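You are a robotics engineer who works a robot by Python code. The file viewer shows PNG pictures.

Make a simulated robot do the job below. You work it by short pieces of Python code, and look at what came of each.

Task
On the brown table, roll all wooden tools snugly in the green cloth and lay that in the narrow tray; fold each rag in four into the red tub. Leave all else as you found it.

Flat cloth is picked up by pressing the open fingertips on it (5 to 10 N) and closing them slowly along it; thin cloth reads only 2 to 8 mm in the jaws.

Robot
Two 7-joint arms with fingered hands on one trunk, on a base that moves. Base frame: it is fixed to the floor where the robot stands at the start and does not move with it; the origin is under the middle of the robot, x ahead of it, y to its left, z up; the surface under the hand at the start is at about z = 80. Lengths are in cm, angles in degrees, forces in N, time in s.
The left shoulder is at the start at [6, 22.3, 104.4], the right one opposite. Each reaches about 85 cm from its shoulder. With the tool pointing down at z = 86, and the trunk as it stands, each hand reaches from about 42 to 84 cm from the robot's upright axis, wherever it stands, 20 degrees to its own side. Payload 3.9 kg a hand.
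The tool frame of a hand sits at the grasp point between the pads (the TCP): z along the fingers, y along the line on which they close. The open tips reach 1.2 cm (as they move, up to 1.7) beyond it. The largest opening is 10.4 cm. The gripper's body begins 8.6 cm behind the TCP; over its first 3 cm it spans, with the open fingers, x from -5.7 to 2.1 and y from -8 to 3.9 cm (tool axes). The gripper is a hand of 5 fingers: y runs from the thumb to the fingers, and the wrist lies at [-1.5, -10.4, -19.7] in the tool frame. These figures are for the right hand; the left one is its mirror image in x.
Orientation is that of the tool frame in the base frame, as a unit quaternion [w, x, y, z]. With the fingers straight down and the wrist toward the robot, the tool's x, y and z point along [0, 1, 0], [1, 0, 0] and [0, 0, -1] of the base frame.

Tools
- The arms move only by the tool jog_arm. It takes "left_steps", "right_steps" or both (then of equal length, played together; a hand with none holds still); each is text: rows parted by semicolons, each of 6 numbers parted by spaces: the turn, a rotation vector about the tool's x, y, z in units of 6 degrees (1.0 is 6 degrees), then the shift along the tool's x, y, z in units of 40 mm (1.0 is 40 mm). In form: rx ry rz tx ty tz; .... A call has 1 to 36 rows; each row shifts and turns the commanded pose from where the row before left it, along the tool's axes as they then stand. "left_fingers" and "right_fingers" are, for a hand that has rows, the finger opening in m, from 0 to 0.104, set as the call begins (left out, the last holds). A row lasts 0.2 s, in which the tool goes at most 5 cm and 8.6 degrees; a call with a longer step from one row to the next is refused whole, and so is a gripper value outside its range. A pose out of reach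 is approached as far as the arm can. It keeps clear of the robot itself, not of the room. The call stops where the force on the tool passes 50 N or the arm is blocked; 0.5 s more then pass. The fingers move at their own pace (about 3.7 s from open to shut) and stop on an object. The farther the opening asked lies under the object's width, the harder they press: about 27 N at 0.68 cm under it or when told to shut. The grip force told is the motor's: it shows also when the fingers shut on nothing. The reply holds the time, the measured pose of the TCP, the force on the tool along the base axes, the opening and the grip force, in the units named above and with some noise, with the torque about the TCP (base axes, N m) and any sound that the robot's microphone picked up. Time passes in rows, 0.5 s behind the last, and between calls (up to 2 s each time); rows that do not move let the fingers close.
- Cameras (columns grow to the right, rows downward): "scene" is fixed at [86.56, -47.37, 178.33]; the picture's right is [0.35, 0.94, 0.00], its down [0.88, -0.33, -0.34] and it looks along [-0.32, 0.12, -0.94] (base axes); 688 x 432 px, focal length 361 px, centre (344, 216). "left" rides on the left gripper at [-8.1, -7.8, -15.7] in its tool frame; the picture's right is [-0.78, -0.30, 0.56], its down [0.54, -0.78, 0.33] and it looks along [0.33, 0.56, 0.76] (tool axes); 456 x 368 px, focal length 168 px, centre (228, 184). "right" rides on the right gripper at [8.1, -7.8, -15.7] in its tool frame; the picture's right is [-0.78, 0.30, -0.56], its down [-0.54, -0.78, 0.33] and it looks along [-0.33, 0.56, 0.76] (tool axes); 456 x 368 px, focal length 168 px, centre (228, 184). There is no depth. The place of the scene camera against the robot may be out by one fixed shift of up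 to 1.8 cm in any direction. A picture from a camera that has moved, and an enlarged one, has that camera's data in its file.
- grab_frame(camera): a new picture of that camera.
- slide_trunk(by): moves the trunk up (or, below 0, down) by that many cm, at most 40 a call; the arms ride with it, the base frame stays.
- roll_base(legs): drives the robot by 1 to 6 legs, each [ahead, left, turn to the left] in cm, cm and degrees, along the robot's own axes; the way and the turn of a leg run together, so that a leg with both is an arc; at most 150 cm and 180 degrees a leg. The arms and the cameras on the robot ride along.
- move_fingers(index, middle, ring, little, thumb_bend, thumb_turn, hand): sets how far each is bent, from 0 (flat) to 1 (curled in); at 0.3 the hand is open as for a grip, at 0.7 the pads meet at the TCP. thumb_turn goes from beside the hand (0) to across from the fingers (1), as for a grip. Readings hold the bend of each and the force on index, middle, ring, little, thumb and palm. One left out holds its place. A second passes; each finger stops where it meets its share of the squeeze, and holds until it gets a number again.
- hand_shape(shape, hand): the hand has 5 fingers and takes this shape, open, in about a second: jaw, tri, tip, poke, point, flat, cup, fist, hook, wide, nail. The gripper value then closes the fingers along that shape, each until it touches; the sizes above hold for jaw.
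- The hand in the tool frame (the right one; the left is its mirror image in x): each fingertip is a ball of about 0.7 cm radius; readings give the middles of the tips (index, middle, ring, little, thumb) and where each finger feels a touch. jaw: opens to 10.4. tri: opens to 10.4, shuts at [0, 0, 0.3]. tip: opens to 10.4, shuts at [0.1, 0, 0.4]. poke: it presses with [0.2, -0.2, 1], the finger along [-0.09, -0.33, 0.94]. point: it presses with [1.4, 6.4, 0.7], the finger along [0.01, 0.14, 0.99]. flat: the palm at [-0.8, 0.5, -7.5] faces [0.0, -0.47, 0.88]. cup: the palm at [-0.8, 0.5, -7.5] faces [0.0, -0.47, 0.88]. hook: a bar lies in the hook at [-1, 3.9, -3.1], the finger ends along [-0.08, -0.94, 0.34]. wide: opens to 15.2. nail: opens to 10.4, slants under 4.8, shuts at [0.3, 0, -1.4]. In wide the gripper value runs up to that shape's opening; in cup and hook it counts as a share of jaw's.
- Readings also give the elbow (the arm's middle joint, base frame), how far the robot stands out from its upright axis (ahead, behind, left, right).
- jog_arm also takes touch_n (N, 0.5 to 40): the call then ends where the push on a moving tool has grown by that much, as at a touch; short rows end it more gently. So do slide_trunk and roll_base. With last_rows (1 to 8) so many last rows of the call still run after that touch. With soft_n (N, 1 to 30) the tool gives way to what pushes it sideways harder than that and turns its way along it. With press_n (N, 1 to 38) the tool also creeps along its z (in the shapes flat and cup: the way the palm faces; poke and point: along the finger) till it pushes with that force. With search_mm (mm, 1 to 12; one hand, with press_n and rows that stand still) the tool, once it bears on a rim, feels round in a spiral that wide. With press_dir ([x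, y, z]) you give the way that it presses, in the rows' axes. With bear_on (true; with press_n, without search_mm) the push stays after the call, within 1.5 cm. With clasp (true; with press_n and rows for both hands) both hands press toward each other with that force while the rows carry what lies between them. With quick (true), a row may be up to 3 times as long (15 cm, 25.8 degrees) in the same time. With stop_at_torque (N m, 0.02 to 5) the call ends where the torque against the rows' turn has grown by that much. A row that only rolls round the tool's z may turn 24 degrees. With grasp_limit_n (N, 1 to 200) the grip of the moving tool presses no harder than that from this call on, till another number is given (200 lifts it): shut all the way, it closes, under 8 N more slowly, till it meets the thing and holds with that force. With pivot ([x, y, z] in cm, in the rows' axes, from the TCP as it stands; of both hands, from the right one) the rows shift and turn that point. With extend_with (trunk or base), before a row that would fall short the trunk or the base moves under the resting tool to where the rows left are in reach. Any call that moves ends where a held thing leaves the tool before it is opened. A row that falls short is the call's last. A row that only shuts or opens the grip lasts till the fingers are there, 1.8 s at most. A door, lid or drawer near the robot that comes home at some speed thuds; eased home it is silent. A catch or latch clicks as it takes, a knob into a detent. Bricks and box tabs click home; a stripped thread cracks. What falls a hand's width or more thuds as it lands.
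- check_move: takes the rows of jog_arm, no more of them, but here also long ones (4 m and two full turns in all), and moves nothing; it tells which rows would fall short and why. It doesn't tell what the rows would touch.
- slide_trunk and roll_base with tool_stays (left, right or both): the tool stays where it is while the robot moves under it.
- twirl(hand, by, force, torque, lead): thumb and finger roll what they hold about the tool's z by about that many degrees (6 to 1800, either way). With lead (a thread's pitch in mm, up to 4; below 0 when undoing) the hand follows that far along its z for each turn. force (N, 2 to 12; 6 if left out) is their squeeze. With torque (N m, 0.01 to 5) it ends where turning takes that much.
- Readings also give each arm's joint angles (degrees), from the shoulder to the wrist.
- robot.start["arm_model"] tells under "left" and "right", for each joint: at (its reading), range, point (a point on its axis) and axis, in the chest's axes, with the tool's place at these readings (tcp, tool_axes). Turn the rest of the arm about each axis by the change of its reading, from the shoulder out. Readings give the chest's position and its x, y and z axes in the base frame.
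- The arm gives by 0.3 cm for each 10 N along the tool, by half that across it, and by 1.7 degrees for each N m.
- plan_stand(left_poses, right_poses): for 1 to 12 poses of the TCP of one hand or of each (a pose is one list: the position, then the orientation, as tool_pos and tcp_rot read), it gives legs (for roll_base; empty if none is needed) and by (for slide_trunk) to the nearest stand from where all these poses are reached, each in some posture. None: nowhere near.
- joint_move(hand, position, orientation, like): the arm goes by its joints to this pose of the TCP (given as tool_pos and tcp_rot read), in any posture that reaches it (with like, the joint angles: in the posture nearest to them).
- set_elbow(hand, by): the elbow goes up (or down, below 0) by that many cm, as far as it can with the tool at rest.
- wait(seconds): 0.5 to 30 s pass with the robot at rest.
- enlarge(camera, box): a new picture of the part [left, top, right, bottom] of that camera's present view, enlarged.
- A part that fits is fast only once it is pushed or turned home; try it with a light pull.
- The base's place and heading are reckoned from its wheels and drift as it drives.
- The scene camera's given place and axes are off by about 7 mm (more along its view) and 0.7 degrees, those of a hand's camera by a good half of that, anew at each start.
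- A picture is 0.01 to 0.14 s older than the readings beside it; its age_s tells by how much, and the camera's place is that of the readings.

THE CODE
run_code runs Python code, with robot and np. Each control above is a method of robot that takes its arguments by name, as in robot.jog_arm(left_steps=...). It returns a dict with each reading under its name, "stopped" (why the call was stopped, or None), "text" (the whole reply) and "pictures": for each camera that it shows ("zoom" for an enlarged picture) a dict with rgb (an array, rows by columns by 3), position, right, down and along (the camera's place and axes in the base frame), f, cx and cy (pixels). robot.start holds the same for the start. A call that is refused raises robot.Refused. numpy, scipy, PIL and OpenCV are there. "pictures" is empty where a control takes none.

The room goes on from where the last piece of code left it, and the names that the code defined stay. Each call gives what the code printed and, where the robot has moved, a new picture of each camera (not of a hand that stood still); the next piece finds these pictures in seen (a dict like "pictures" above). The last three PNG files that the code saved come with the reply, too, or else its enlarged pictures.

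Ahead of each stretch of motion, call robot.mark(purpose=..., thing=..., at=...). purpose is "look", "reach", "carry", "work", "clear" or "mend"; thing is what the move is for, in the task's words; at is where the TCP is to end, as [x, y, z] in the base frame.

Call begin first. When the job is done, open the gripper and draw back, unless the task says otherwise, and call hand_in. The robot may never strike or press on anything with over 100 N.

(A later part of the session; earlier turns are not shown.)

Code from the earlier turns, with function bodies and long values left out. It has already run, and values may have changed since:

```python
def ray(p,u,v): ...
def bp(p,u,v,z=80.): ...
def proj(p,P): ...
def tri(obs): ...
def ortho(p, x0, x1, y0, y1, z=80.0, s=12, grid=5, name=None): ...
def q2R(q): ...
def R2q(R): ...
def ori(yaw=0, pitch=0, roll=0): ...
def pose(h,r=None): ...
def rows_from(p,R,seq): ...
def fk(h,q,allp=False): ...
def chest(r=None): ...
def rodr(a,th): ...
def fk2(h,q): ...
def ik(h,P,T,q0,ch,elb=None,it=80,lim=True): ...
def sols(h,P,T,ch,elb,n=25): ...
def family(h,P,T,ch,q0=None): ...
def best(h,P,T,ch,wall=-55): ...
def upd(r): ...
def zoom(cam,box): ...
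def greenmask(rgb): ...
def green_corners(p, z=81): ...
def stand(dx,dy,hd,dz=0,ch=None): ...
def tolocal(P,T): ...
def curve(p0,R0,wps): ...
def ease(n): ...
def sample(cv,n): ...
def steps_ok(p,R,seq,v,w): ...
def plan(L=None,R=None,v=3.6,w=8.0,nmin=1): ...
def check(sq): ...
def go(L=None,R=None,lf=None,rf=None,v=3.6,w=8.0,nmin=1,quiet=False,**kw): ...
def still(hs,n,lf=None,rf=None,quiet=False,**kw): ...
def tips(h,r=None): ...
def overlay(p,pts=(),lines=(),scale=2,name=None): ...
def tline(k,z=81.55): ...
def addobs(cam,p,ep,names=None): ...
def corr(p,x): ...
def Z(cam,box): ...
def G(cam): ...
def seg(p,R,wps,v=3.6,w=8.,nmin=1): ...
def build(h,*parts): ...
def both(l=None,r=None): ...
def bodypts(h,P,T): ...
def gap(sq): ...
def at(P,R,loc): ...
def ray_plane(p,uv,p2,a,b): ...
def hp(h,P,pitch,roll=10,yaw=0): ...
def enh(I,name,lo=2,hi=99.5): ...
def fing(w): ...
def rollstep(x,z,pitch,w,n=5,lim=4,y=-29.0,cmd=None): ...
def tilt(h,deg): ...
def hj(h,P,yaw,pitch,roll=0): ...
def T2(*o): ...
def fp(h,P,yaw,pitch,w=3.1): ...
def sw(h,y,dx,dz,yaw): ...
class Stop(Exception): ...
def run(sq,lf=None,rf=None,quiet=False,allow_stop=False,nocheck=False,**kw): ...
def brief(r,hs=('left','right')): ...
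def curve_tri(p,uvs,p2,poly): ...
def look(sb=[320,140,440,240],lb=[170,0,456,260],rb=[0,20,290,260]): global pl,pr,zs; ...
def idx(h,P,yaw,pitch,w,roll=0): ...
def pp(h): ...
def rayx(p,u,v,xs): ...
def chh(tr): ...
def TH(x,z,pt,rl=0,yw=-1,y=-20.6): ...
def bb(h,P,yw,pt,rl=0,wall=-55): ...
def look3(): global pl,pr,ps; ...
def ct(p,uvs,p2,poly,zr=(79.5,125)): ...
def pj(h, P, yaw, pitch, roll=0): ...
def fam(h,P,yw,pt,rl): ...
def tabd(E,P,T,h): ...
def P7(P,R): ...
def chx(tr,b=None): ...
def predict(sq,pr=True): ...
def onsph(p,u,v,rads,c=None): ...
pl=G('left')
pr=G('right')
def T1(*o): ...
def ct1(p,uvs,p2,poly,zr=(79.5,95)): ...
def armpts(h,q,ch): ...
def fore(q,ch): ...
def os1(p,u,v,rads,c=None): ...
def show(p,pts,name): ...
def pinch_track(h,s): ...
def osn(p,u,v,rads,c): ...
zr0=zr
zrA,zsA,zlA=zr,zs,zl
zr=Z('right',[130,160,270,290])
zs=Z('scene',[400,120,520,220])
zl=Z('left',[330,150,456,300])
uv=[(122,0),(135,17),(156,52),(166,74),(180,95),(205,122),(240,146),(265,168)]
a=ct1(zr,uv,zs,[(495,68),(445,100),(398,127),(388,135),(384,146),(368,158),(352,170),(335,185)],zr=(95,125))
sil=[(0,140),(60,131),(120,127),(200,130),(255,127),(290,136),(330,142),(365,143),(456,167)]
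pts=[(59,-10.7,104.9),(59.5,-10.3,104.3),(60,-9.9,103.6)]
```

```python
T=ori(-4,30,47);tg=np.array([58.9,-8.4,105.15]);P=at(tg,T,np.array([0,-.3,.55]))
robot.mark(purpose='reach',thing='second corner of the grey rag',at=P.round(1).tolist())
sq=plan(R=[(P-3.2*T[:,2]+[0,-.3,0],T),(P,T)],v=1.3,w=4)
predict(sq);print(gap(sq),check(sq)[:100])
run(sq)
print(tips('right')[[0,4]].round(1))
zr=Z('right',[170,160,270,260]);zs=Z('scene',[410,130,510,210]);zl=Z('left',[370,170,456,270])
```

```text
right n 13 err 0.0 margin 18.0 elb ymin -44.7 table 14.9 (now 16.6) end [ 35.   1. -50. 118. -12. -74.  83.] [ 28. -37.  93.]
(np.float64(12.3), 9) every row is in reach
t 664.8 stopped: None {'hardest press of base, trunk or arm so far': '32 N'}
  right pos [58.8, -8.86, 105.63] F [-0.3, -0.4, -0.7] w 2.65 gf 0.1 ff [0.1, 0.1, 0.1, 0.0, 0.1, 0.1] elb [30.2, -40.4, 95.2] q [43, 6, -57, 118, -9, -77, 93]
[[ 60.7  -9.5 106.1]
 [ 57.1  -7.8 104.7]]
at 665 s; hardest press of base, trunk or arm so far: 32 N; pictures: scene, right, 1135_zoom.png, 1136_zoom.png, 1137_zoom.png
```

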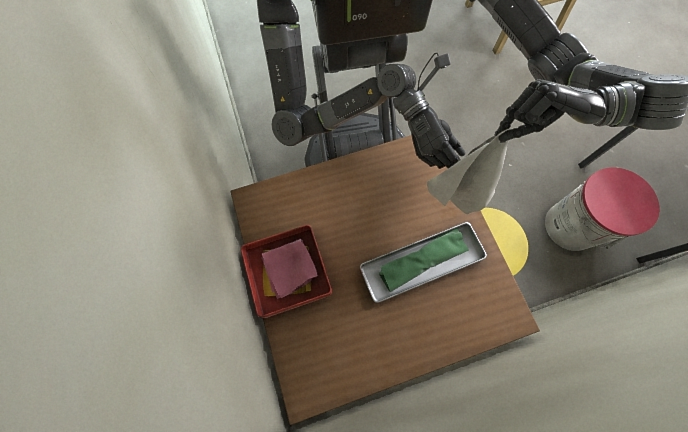

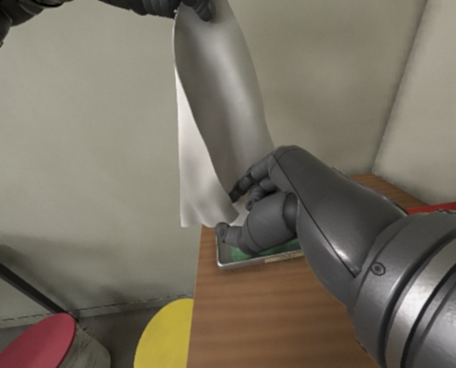

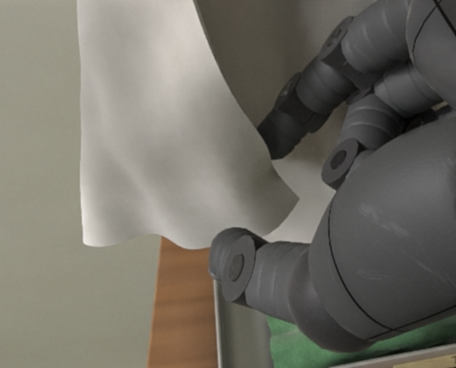

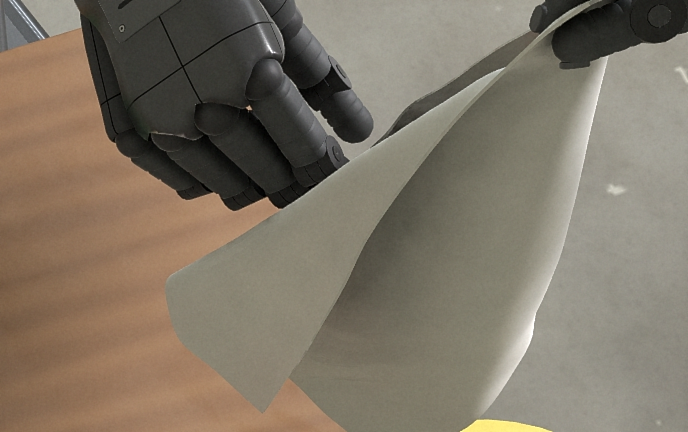

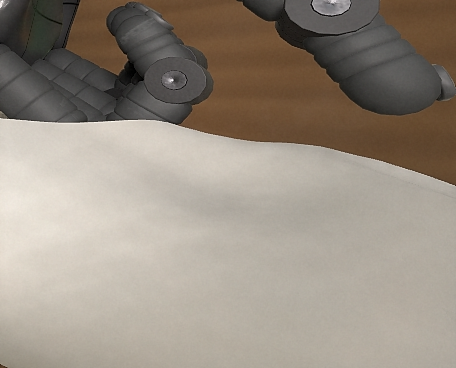

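```python
cp=pp('right');t=tips('right');print(cp.round(2))
print('corner',T1((zr,299,199),(zrA,265,168)))
print('edges',ct1(zr,[(272,160),(250,122),(220,72),(270,235),(200,248),(160,236),(90,246)],zl,[(0,119),(150,120),(215,135),(260,142),(320,146),(456,187)],zr=(95,125)))
show(zr,[cp,t[0],t[4],(59.5,-10.3,104.3),(59.0,-8.6,103.3)],'a.png')
```

```text
[ 58.78  -8.33 105.14]
corner ([59.67, -10.15, 104.11], [0.04, 0.04])
edges [([59.0, -9.5, 106.4], 0), ([59.2, -9.0, 107.8], 0), ([59.2, -8.4, 109.6], 0), ([59.0, -9.0, 103.4], 1), ([58.8, -6.7, 103.6], 86), ([58.5, -5.6, 104.6], 138), ([57.1, -4.0, 105.9], 324)]
at 665 s; hardest press of base, trunk or arm so far: 32 N; pictures: a.png
```

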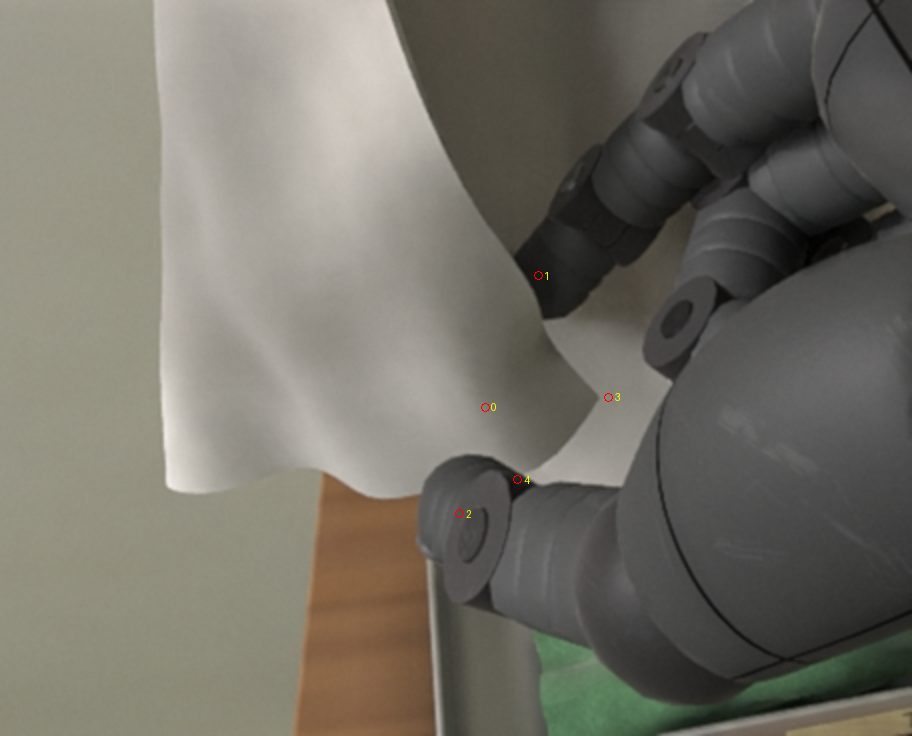

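```python
robot.mark(purpose='work',thing='second corner of the grey rag',at=[59,-8.7,105.6])
p,R=pose('right');P=p+np.array([.15,.2,0])
run({'right':[(P,R)]*9},rf=0,grasp_limit_n=12)
t=tips('right');print(np.linalg.norm(t[0]-t[4]).round(2),np.linalg.norm(pp('left')-pp('right')).round(1))
zr=Z('right',[170,160,270,260])
```

```text
t 667.2 stopped: None {'hardest press of base, trunk or arm so far': '32 N'}
  right pos [58.96, -8.65, 105.6] F [-0.3, -0.4, -0.7] w 0.0 gf 12.1 ff [0.0, 0.1, 0.1, 0.0, 0.0, 0.1] elb [30.3, -40.2, 95.2] q [43, 6, -57, 118, -9, -76, 93]
1.01 18.7
at 667 s; hardest press of base, trunk or arm so far: 32 N; pictures: scene, right, 1141_zoom.png
```

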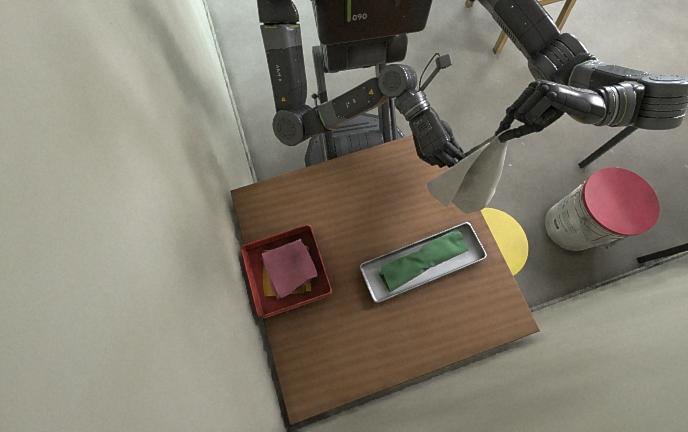

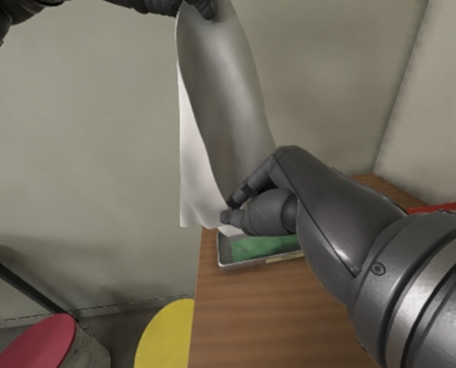

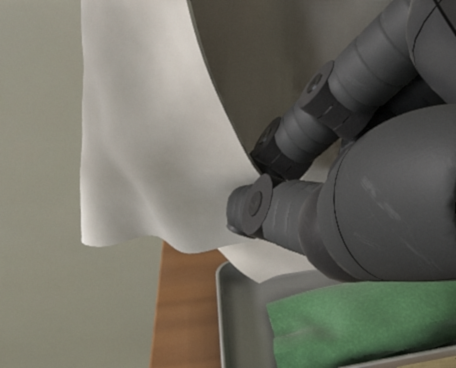

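```python
L=[pj('left',[63.5,-8,121],-95,33,35),pj('left',[62.3,-6,117.5],-60,25,22),pj('left',[60.5,-5,113],-26,18,5)]
R=[pj('right',[58.8,-13.5,106],4,28,38),pj('right',[59.3,-19.5,108.5],15,23,17),pj('right',[60.5,-23.4,113],24,18,-5)]
sq=plan(L=L,R=R,v=2.2,w=6.5)
predict(sq);print(check(sq)[:200],gap(sq))
D=np.linalg.norm(pinch_track('left',sq['left'])-pinch_track('right',sq['right']),axis=1);print(D.round(1))
```

```text
left n 19 err 0.0 margin 18.0 elb ymin 19.0 table 36.4 (now 36.5) end [ 72.  44. -44. 126.  49. -92.  43.] [ 44.  27. 112.]
right n 19 err 0.0 margin 22.0 elb ymin -53.7 table 16.4 (now 16.1) end [ 79.  29. -55. 111.  51. -80.  35.] [ 35. -53. 114.]
every row is in reach (np.float64(7.5), 18)
[18.4 17.9 17.5 17.2 16.9 16.7 16.6 16.5 16.5 16.5 16.6 16.7 16.8 16.9
 17.1 17.4 17.8 18.2 18.4]
at 667 s; hardest press of base, trunk or arm so far: 32 N; pictures: scene
```

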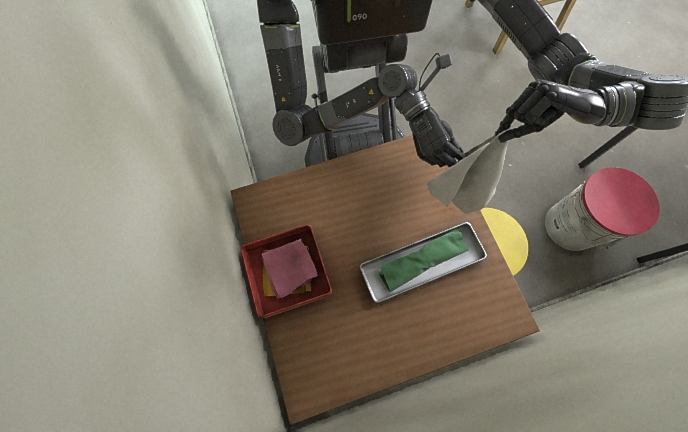

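```python
robot.mark(purpose='work',thing='grey rag',at=[60.5,-23.4,113.5])
a={h:s[:13] for h,s in sq.items()};b={h:s[13:] for h,s in sq.items()}
run(a)
w=predict(b)
if w<-53.5:
    r=upd(robot.set_elbow(hand='right',by=-4));brief(r,['right']);w=predict(b)
run(b)
for h in ('left','right'):
    t=tips(h);print(h,np.linalg.norm(t[0]-t[4]).round(2))
look3()
```

```text
t 671.2 stopped: None {'hardest press of base, trunk or arm so far': '32 N'}
  left pos [61.87, -6.15, 117.62] F [0.9, 0.3, -0.3] w 0.0 gf 12.2 ff [0.0, 0.0, 0.1, 0.0, 0.1, 0.1] elb [41.3, 29.6, 112.9] q [71, 50, -39, 121, 66, -70, 6]
  right pos [59.6, -20.71, 110.06] F [-0.7, -0.1, -0.9] w 0.0 gf 12.1 ff [0.0, 0.0, 0.1, 0.0, 0.1, 0.0] elb [33.1, -53.4, 108.1] q [67, 28, -52, 117, 41, -75, 52]
left n 6 err 0.0 margin 18.0 elb ymin 26.9 table 41.0 (now 43.2) end [ 72.  44. -45. 126.  49. -92.  43.] [ 43.  27. 112.]
right n 6 err 0.0 margin 28.0 elb ymin -53.5 table 29.4 (now 28.2) end [ 79.  28. -55. 111.  51. -80.  34.] [ 35. -53. 114.]
t 672.0 stopped: None {'hardest press of base, trunk or arm so far': '32 N'}
  right pos [59.61, -20.68, 110.03] F [-0.6, -0.2, -0.7] w 0.0 gf 11.9 ff [0.0, 0.0, 0.0, 0.0, 0.1, 0.0] elb [33.2, -50.9, 104.9] q [61, 23, -44, 117, 38, -80, 46]
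left n 6 err 0.0 margin 18.0 elb ymin 26.9 table 41.0 (now 43.2) end [ 72.  44. -45. 126.  49. -92.  43.] [ 43.  27. 112.]
right n 6 err 0.0 margin 28.0 elb ymin -51.4 table 26.2 (now 25.0) end [ 73.  24. -47. 111.  47. -85.  30.] [ 35. -51. 111.]
t 673.6 stopped: None {'hardest press of base, trunk or arm so far': '32 N'}
  left pos [60.58, -5.18, 113.71] F [1.0, 0.4, -0.4] w 0.0 gf 11.7 ff [0.0, 0.0, 0.0, 0.0, 0.0, 0.0] elb [43.3, 26.7, 112.4] q [72, 44, -44, 126, 49, -92, 43]
  right pos [60.67, -23.32, 113.72] F [-0.4, 0.2, -1.0] w 0.0 gf 11.9 ff [0.0, 0.1, 0.0, 0.0, 0.0, 0.0] elb [35.5, -51.4, 110.8] q [73, 24, -47, 111, 47, -86, 30]
left 1.26
right 0.98
at 674 s; hardest press of base, trunk or arm so far: 32 N; pictures: scene, right, left, a.png, b.png
```

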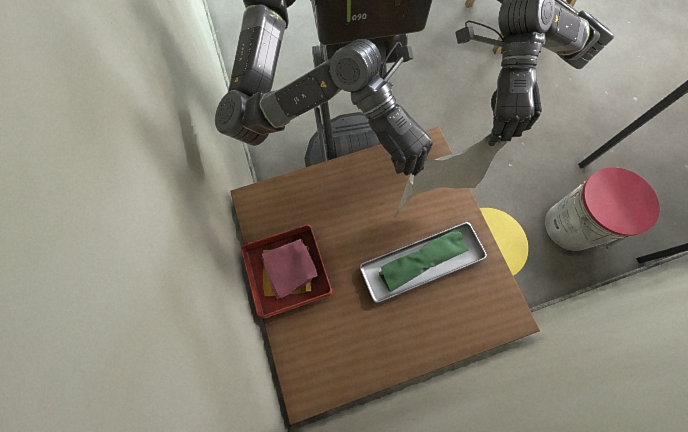

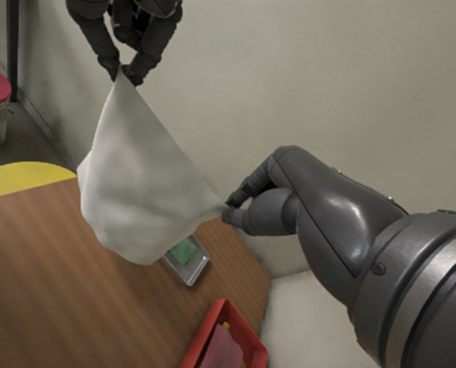

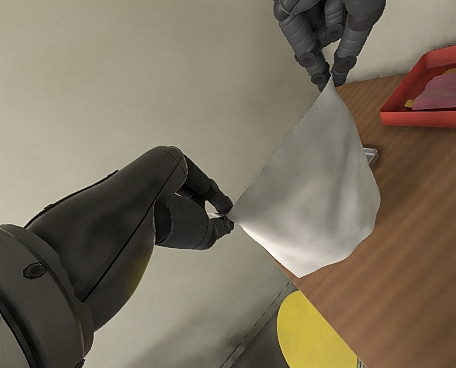

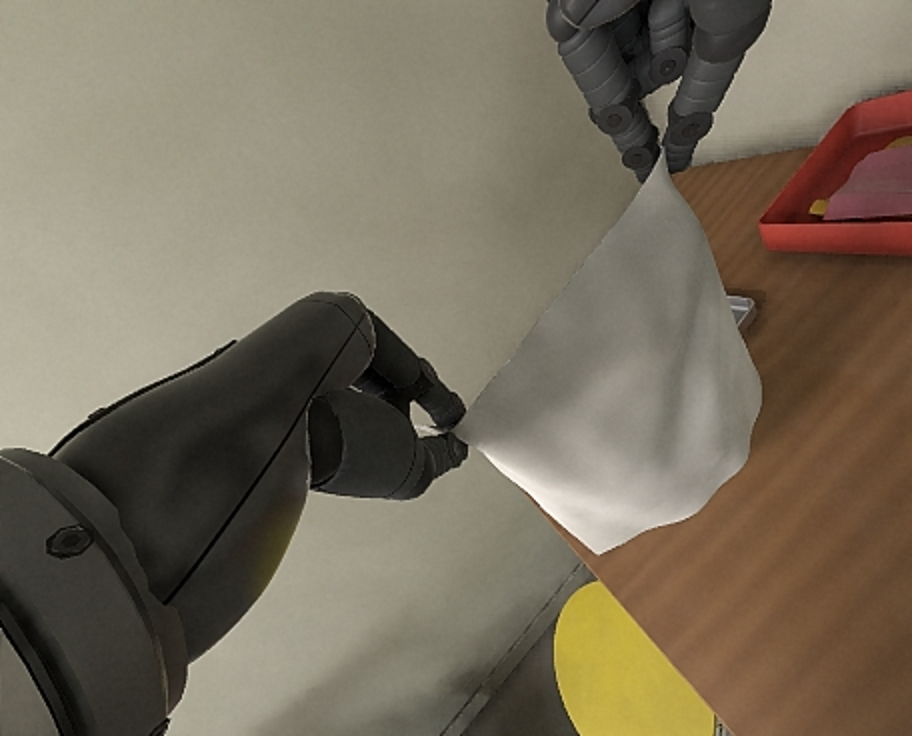

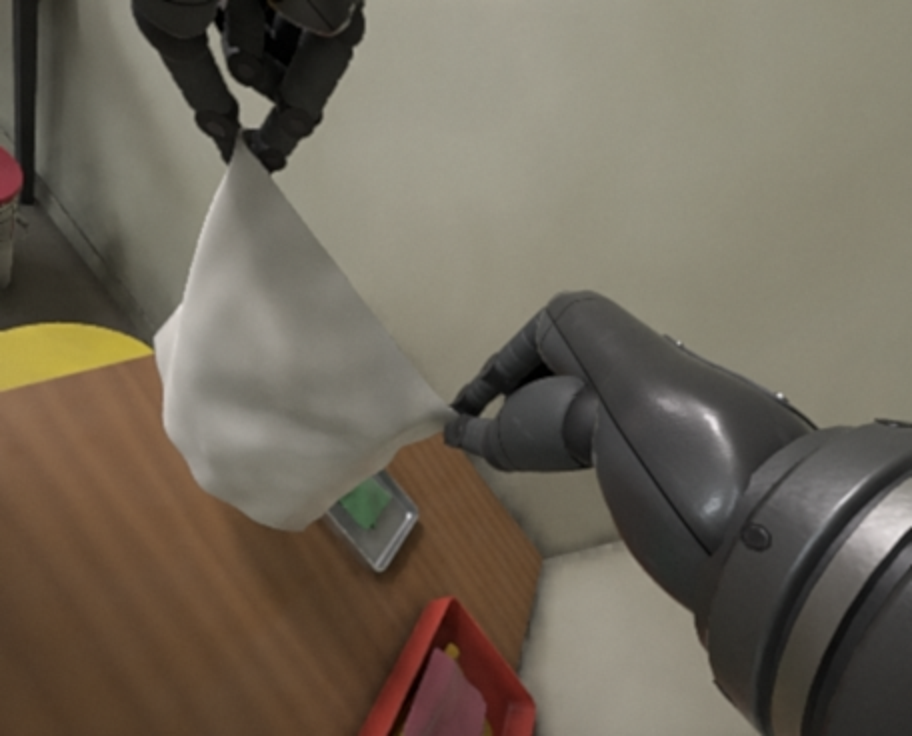

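```python
zs=Z('scene',[385,120,525,230]);zl=Z('left',[220,60,400,290]);zr=Z('right',[65,55,245,280])
print(pp('left').round(1),pp('right').round(1))
```

```text
[ 60.4  -5.  113. ] [ 60.5 -23.5 113. ]
at 675 s; hardest press of base, trunk or arm so far: 32 N; pictures: 1154_zoom.png, 1155_zoom.png, 1156_zoom.png
```

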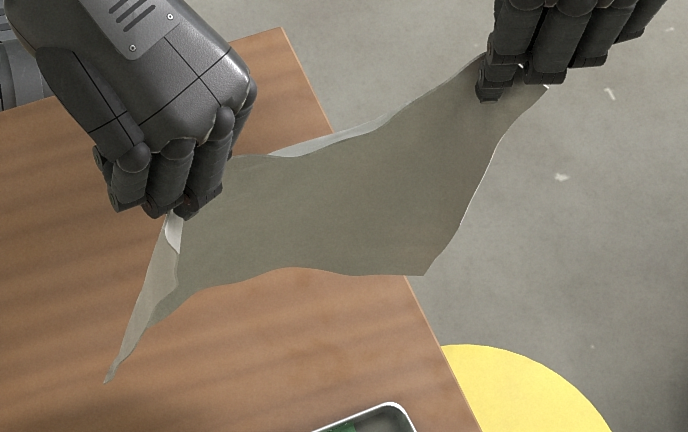

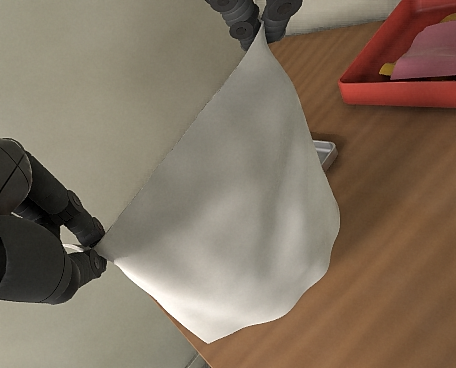

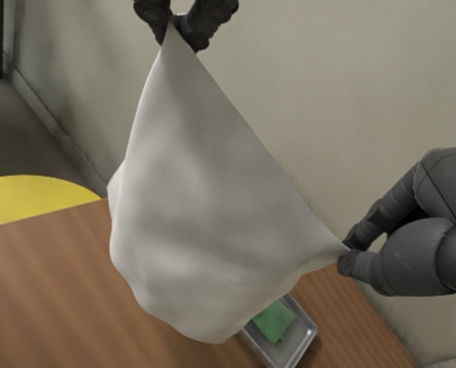

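```python
print('FR(left-bottom)',T1((zs,424,275),(zl,208,343)),T1((zs,424,275),(zr,107,190)))
print('FL(right-bottom)',os1(zs,105,383,[20,21,22],pp('right')))
print('bottom',ct1(zl,[(208,343),(245,327),(285,313),(305,292),(327,270),(340,222)],zs,[(424,275),(350,276),(290,267),(225,286),(190,297),(150,328),(105,383)],zr=(85,112)))
print('bottom R',ct1(zr,[(112,255),(140,305),(190,338),(222,343)],zs,[(424,275),(350,276),(290,267),(225,286),(190,297),(150,328),(105,383)],zr=(85,112)))
print('corner tabs',os1(zs,549,87,[2,2.5,3],pp('left')),os1(zs,178,253,[2,2.5,3],pp('right')))
```

```text
FR(left-bottom) ([62.51, -1.85, 90.72], [0.05, 0.05]) ([62.47, -1.9, 90.43], [0.21, 0.21])
FL(right-bottom) [[62.9, -25.4, 93.3], [62.6, -25.1, 92.2], [62.3, -24.8, 91.1]]
bottom [([62.5, -1.9, 90.7], 0), ([60.7, -6.1, 90.1], 1), ([58.6, -10.0, 89.9], 0), ([58.4, -13.1, 89.7], 0), ([58.2, -16.4, 89.4], 0), ([60.6, -22.7, 87.4], 0)]
bottom R [([58.8, -9.4, 90.1], 0), ([58.2, -15.5, 89.3], 0), ([60.2, -21.8, 88.4], 0), ([61.9, -24.6, 89.8], 5)]
corner tabs [None, [61.6, -3.0, 113.7], [61.2, -2.2, 112.6]] [None, None, [62.6, -23.6, 110.9]]
at 675 s; hardest press of base, trunk or arm so far: 32 N; pictures: none, as the robot has not moved
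```

```python
def two(x,z,hw,yw,pt,rl,yc=-14.6):
    return pj('left',[x,yc+hw,z],-yw,pt,rl),pj('right',[x,yc-hw,z],yw,pt,-rl)
W=[two(64.3,103.8,9.7,22,18,4),two(61,100.6,9.8,22,18,4),two(56,96.6,9.9,22,17,3),two(51.3,92.8,9.9,22,15,2)]
sq=plan(L=[w[0] for w in W],R=[w[1] for w in W],v=1.7)
predict(sq);print(check(sq)[:200],gap(sq))
```

```text
left n 21 err 0.0 margin 2.0 elb ymin 26.8 table 29.0 (now 41.0) end [ 40.  51. -58. 142.  15. -83.  61.] [ 35.  31. 102.]
right n 21 err 0.0 margin 15.0 elb ymin -55.6 table 22.5 (now 30.8) end [ 42.  37. -55. 129.  25. -73.  39.] [ 24. -56.  99.]
every row is in reach (np.float64(7.4), 7)
at 675 s; hardest press of base, trunk or arm so far: 32 N; pictures: scene
```

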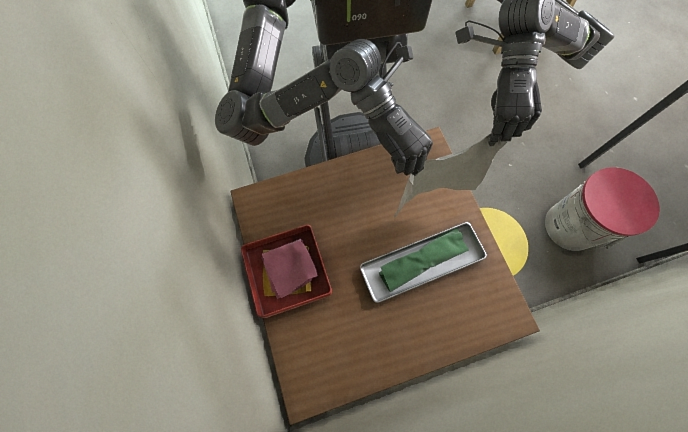

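```python
robot.mark(purpose='work',thing='grey rag',at=[51.3,-24.5,93.4])
r=upd(robot.set_elbow(hand='right',by=-5));brief(r,['right'])
W=[two(64.3,103.8,9.7,22,17,4),two(61,100.6,9.8,23,15,4),two(56,96.6,9.9,23,12,3),two(51.3,92.8,9.9,24,10,2)]
sq=plan(L=[w[0] for w in W],R=[w[1] for w in W],v=1.7)
w=predict(sq);print(gap(sq));assert w>-53.5
run(sq)
look3()
```

```text
t 675.7 stopped: None {'hardest press of base, trunk or arm so far': '32 N'}
  right pos [60.67, -23.25, 113.68] F [-0.5, 0.3, -1.0] w 0.0 gf 11.8 ff [0.0, 0.0, 0.1, 0.0, 0.0, 0.0] elb [36.1, -46.3, 105.9] q [64, 14, -34, 111, 38, -95, 19]
left n 21 err 0.0 margin 4.0 elb ymin 26.9 table 30.0 (now 41.0) end [ 43.  50. -57. 140.  23. -84.  58.] [ 36.  31. 103.]
right n 21 err 0.0 margin 18.0 elb ymin -50.2 table 18.5 (now 25.9) end [ 33.  26. -40. 126.  27. -84.  22.] [ 23. -50.  95.]
(np.float64(7.2), 7)
t 681.2 stopped: None {'hardest press of base, trunk or arm so far': '32 N'}
  left pos [51.56, -4.95, 93.45] F [0.3, 0.0, 0.0] w 0.0 gf 12.0 ff [0.1, 0.1, 0.0, 0.0, 0.0, 0.0] elb [35.6, 30.4, 103.2] q [42, 50, -56, 140, 24, -84, 58]
  right pos [51.58, -24.39, 93.51] F [-0.6, 0.7, -0.8] w 0.0 gf 11.7 ff [0.0, 0.0, 0.0, 0.0, 0.1, 0.0] elb [23.2, -50.4, 94.5] q [33, 25, -41, 126, 27, -84, 23]
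at 681 s; hardest press of base, trunk or arm so far: 32 N; pictures: scene, right, left, a.png, b.png
```

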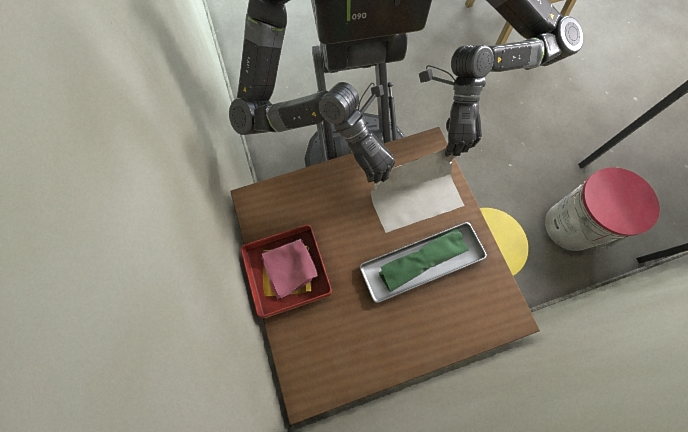

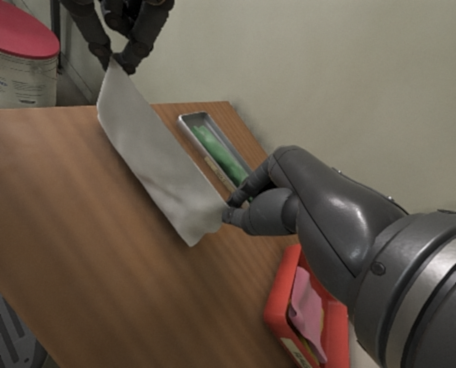

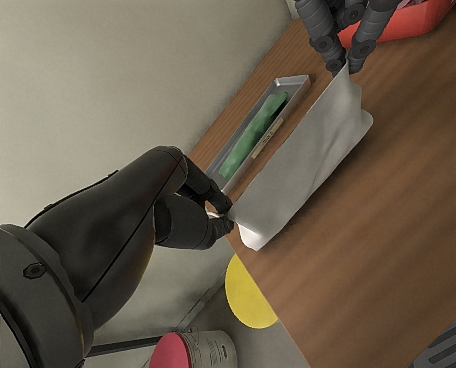

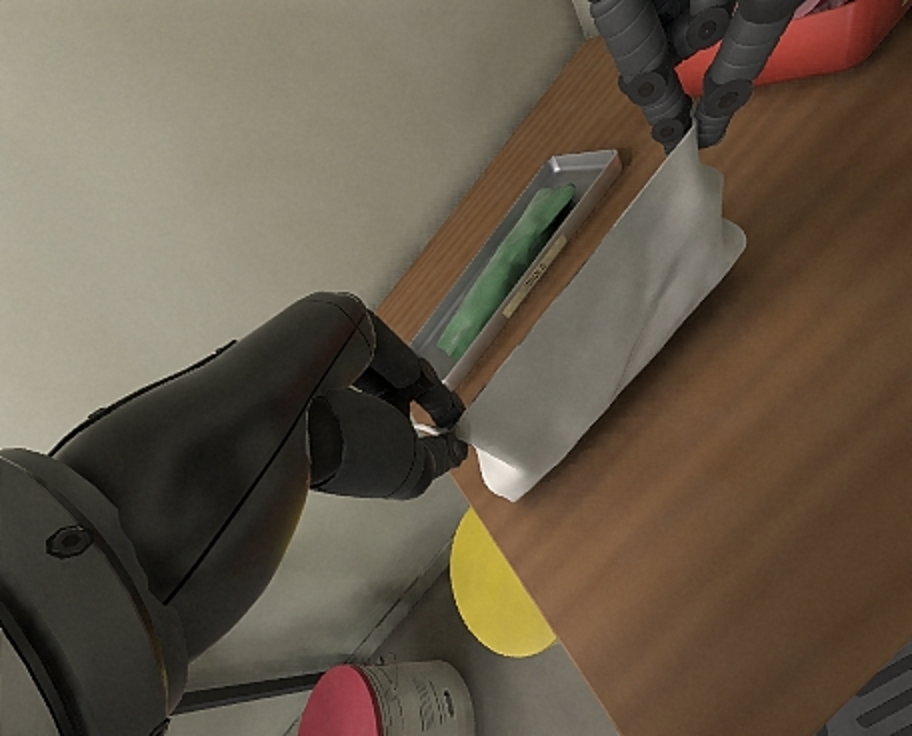

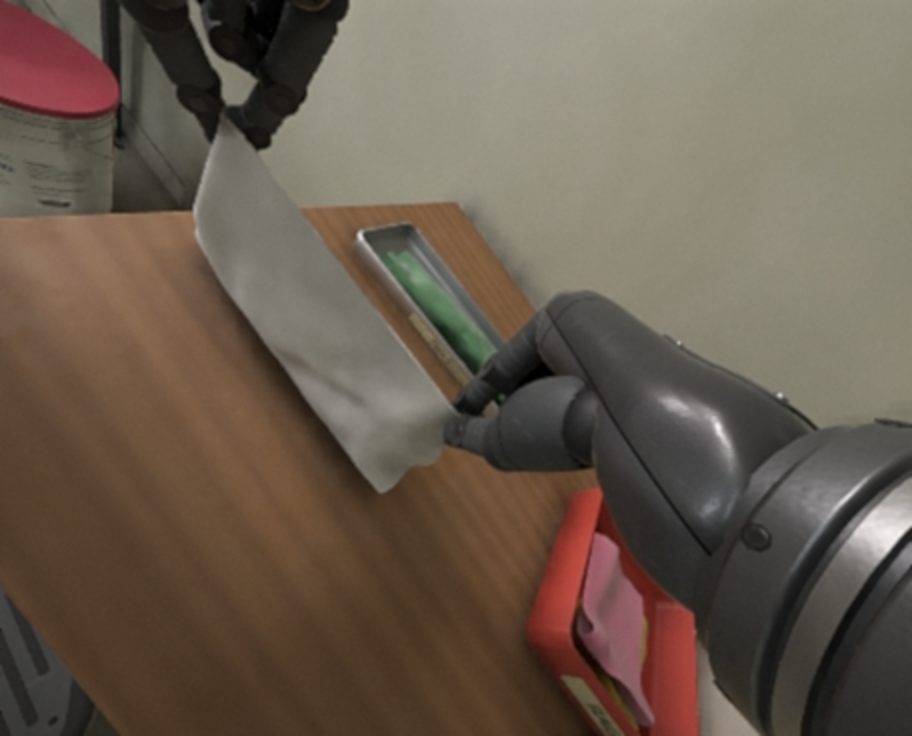

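```python
zs=Z('scene',[355,130,485,245])
```

```text
at 681 s; hardest press of base, trunk or arm so far: 32 N; pictures: 1166_zoom.png
```

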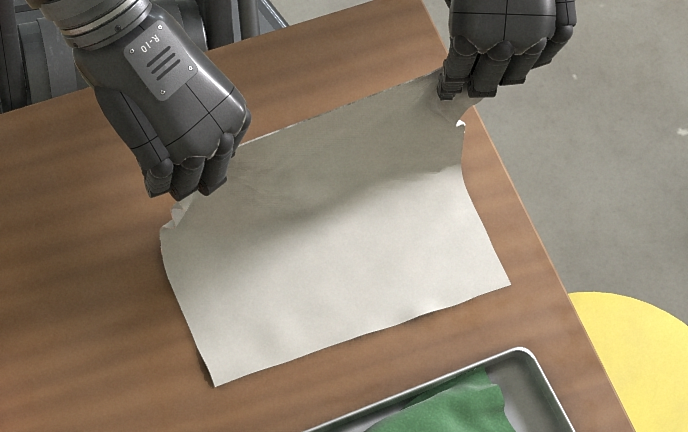

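```python
for nm,uv in dict(farL=(511,285),farR=(214,387),mid=(365,333),sideL=(462,175),sideR=(162,260),sideR2=(161,232)).items():
    print(nm,bp(zs,*uv,80.3).round(2),bp(zs,*uv,81).round(2))
print(pp('left').round(2),pp('right').round(2))
zl=Z('left',[190,180,300,270]);zr=Z('right',[70,30,160,110]);zl2=Z('left',[300,30,400,140])
```

```text
farL [63.04 -1.6  80.3 ] [63.21 -1.93 81.  ]
farR [ 62.73 -26.12  80.3 ] [ 62.9  -26.27  81.  ]
mid [ 62.73 -13.74  80.3 ] [ 62.9  -13.98  81.  ]
sideL [53.31 -1.04 80.3 ] [53.54 -1.38 81.  ]
sideR [ 51.86 -25.99  80.3 ] [ 52.11 -26.14  81.  ]
sideR2 [ 49.65 -25.19  80.3 ] [ 49.91 -25.35  81.  ]
[51.3  -4.81 92.79] [ 51.33 -24.53  92.85]
at 681 s; hardest press of base, trunk or arm so far: 32 N; pictures: 1167_zoom.png, 1168_zoom.png, 1169_zoom.png
```

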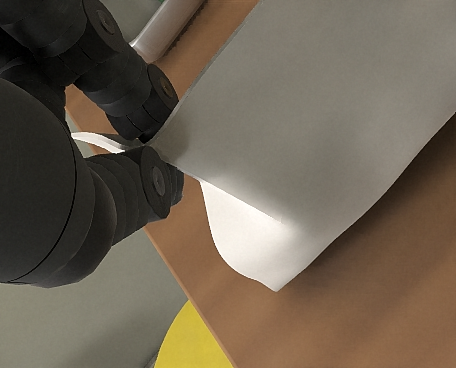

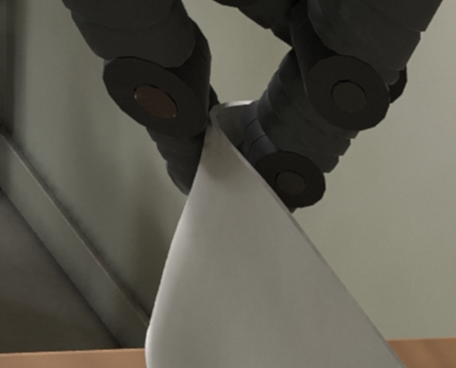

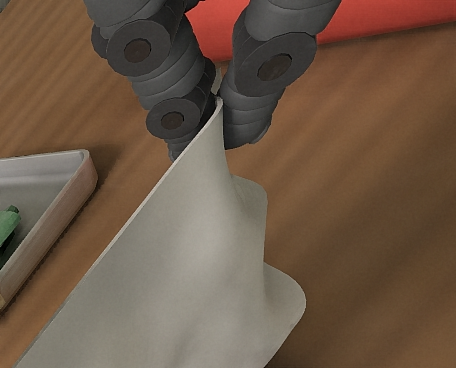

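```python
def two2(x,z,yw,pt,rl,yl,yr,dx=0.15):
    return pj('left',[x+dx,yl,z],-yw,pt,rl),pj('right',[x-dx,yr,z],yw,pt,-rl)
W=[two2(54,91.2,23,7,2,-4.65,-24.4,.05),two2(57.5,88.2,22,4,2,-4.5,-24.3),two2(59.9,85,21,1,2,-4.45,-24.25),two2(60.7,82.5,20,0,2,-4.45,-24.25)]
sq=plan(L=[w[0] for w in W],R=[w[1] for w in W],v=1.6)
w=predict(sq);print(gap(sq),check(sq)[:80])
robot.mark(purpose='work',thing='grey rag',at=[60.6,-24.2,83.1])
run(sq)
zs=Z('scene',[355,130,485,245]);zl=Z('left',[190,120,370,290]);zr=Z('right',[90,90,270,280])
```

```text
left n 11 err 0.0 margin 6.0 elb ymin 26.5 table 22.7 (now 30.0) end [ 44.  42. -59. 108.  28. -71.  48.] [ 38.  26. 101.]
right n 11 err 0.0 margin 19.0 elb ymin -50.0 table 16.7 (now 19.1) end [ 39.  15. -46.  93.  25. -73.  17.] [ 27. -45.  95.]
(np.float64(4.2), 10) every row is in reach
t 684.8 stopped: None {'hardest press of base, trunk or arm so far': '32 N'}
  left pos [61.26, -4.67, 83.12] F [1.0, 0.5, 0.3] w 0.0 gf 12.3 ff [0.0, 0.0, 0.0, 0.0, 0.1, 0.0] elb [37.6, 26.5, 101.0] q [44, 42, -59, 109, 29, -71, 48]
  right pos [60.94, -24.1, 83.06] F [-0.6, -0.2, -0.7] w 0.0 gf 12.2 ff [0.0, 0.0, 0.0, 0.0, 0.1, 0.0] elb [27.5, -45.4, 94.6] q [39, 15, -45, 93, 25, -74, 17]
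at 685 s; hardest press of base, trunk or arm so far: 32 N; pictures: scene, right, left, 1173_zoom.png, 1174_zoom.png, 1175_zoom.png
```

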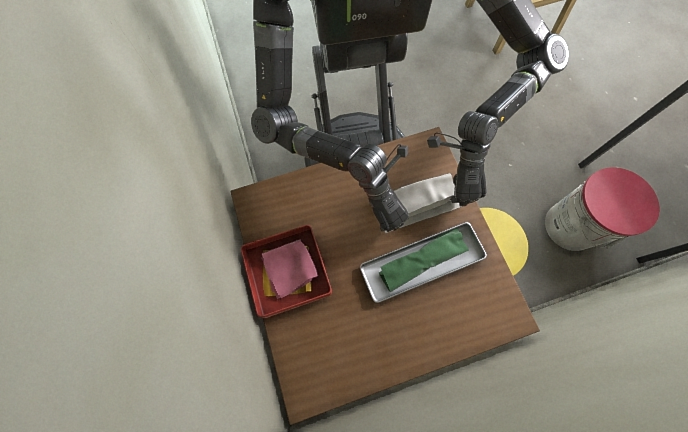

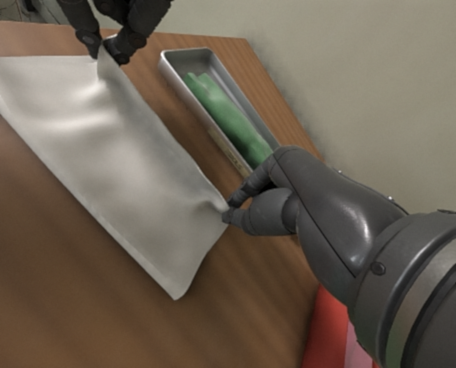

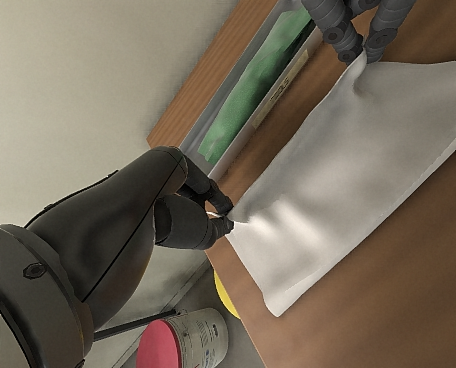

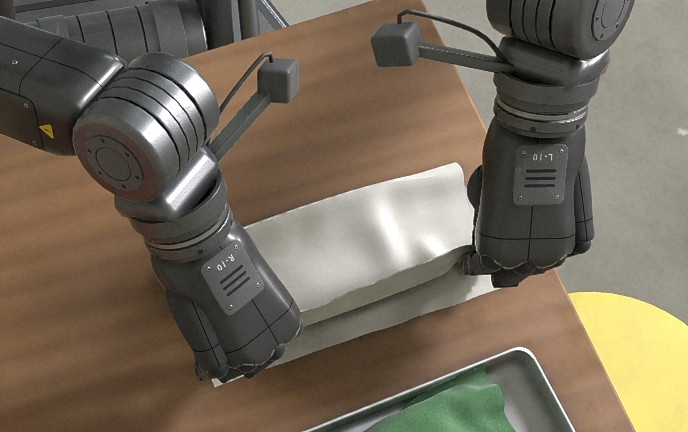

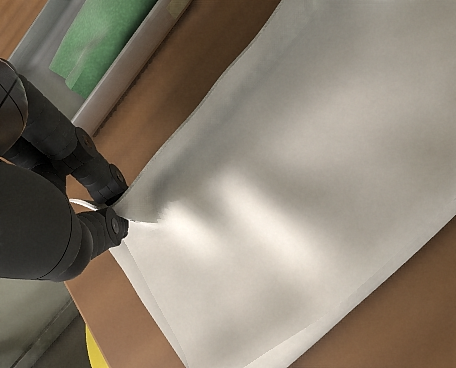

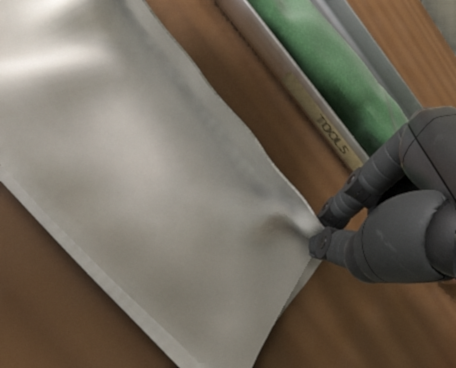

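```python
for nm,uv in dict(foldL=(455,164),foldM=(350,191),foldR=(245,225),farR=(214,387),farM=(400,322)).items():
    print(nm,bp(zs,*uv,80.3).round(2),bp(zs,*uv,81).round(2))
print('top edge',ct1(zl,[(135,185),(180,130),(225,72),(270,12)],zs,[(470,247),(430,260),(370,285),(300,312)],zr=(79,90)))
```

```text
foldL [52.24 -1.14 80.3 ] [52.49 -1.47 81.  ]
foldM [51.52 -9.93 80.3 ] [ 51.77 -10.2   81.  ]
foldR [ 51.36 -18.82  80.3 ] [ 51.61 -19.03  81.  ]
farR [ 62.73 -26.12  80.3 ] [ 62.9  -26.27  81.  ]
farM [ 62.84 -10.88  80.3 ] [ 63.01 -11.14  81.  ]
top edge [([60.3, -6.5, 84.7], 0), ([60.3, -9.6, 84.7], 0), ([60.5, -12.7, 84.6], 0), ([60.6, -15.7, 84.7], 0)]
at 685 s; hardest press of base, trunk or arm so far: 32 N; pictures: none, as the robot has not moved
```

```python
robot.mark(purpose='clear',thing='grey rag',at=[58,-20,91])
pL,RL=pose('left');pR,RR=pose('right')
sl=build('left',4,([(pL+[1.2,.4,0],RL),(pL+[2.1,1.2,.6],RL),(pL+[2.2,3.5,5],ori(-15,4,-4)),(np.array([62,4,97.]),ori(-8,10,-12))],dict(v=1.7)))
sr=build('right',4,([(pR+[1.2,-.3,0],RR),(pR+[2.2,-.9,.6],RR),(pR+[1.5,-.8,5],ori(32,0,0)),(np.array([58,-20,91.]),ori(70,0,0))],dict(v=1.7,w=7)))
sq=both(sl,sr)
w=predict(sq);print(gap(sq),check(sq)[:80],len(sl),len(sr))
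run(sq,lf=2.6,rf=2.6)
zs=Z('scene',[355,140,485,245]);look3()
```

```text
left n 20 err 0.0 margin 20.0 elb ymin 26.4 table 22.8 (now 22.8) end [ 42.  63. -42. 124.  42. -66.  61.] [ 33.  36. 108.]
right n 20 err 0.0 margin 33.0 elb ymin -47.4 table 16.5 (now 16.4) end [ 52.  16. -45.  88.  66. -82. -30.] [ 32. -46. 100.]
(np.float64(4.2), 0) every row is in reach 18 20
t 689.9 stopped: None {'hardest press of base, trunk or arm so far': '32 N'}
  left pos [61.9, 4.03, 97.04] F [0.4, 0.6, -0.2] w 2.83 gf 0.0 ff [0.0, 0.0, 0.1, 0.0, 0.1, 0.0] elb [32.4, 35.8, 108.6] q [43, 64, -43, 125, 41, -65, 62]
  right pos [57.98, -19.91, 91.08] F [-0.3, -0.2, -0.8] w 2.57 gf 0.1 ff [0.0, 0.0, 0.0, 0.1, 0.0, 0.0] elb [32.4, -46.3, 99.8] q [52, 15, -45, 88, 65, -82, -30]
at 690 s; hardest press of base, trunk or arm so far: 32 N; pictures: scene, right, left, a.png, b.png
```

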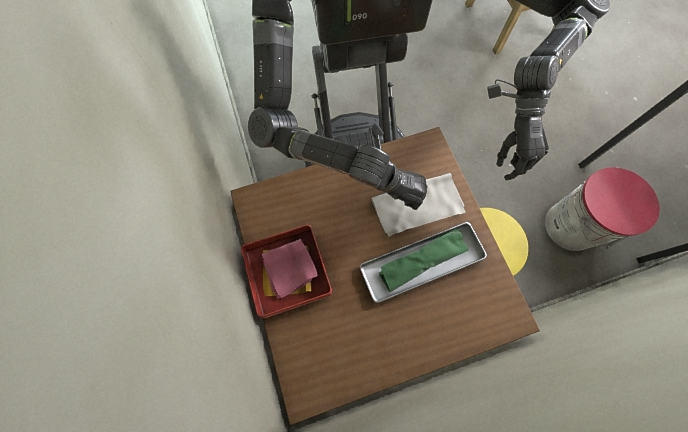

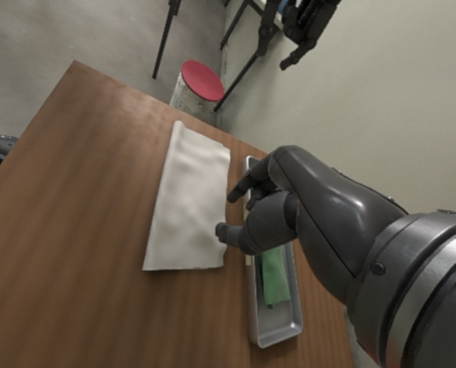

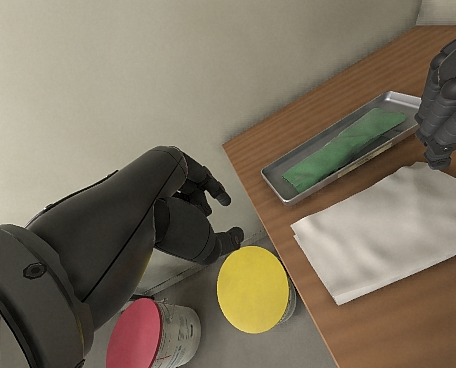

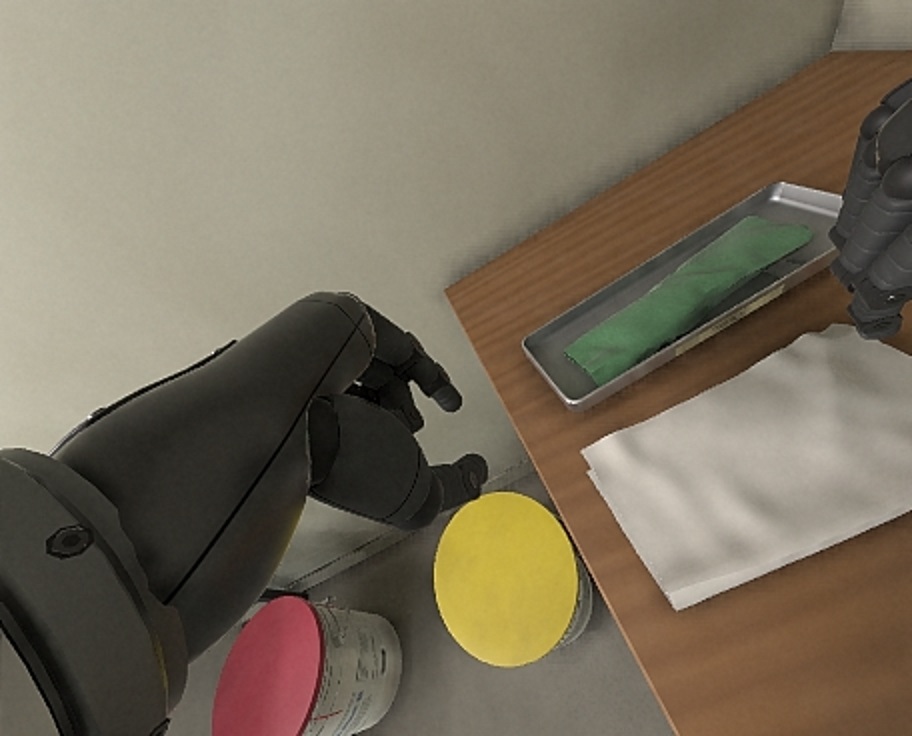

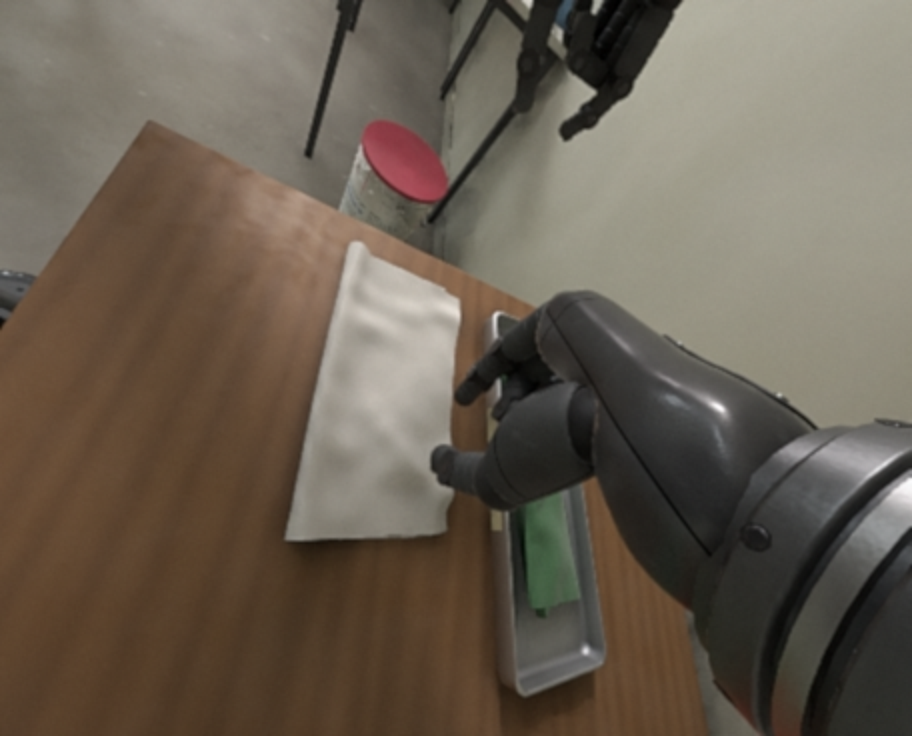

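```python
zs=Z('scene',[355,150,485,250])
for nm,uv in dict(nearL=(350,241),farL=(461,299),farR=(445,531),nearR=(285,541)).items(): print('R',nm,bp(pr,uv[0]/2,uv[1]/2,80.8).round(1))
for nm,uv in dict(nearL=(677,610),farL=(580,451)).items(): print('L',nm,bp(pl,uv[0]/2,uv[1]/2,80.6).round(1))
```

```text
R nearL [52.4 -1.1 80.8]
R farL [65.2 -2.5 80.8]
R farR [ 63.9 -25.9  80.8]
R nearR [ 52.  -26.4  80.8]
L nearL [52.2 -1.4 80.6]
L farL [64.8 -2.1 80.6]
at 690 s; hardest press of base, trunk or arm so far: 32 N; pictures: 1185_zoom.png
```

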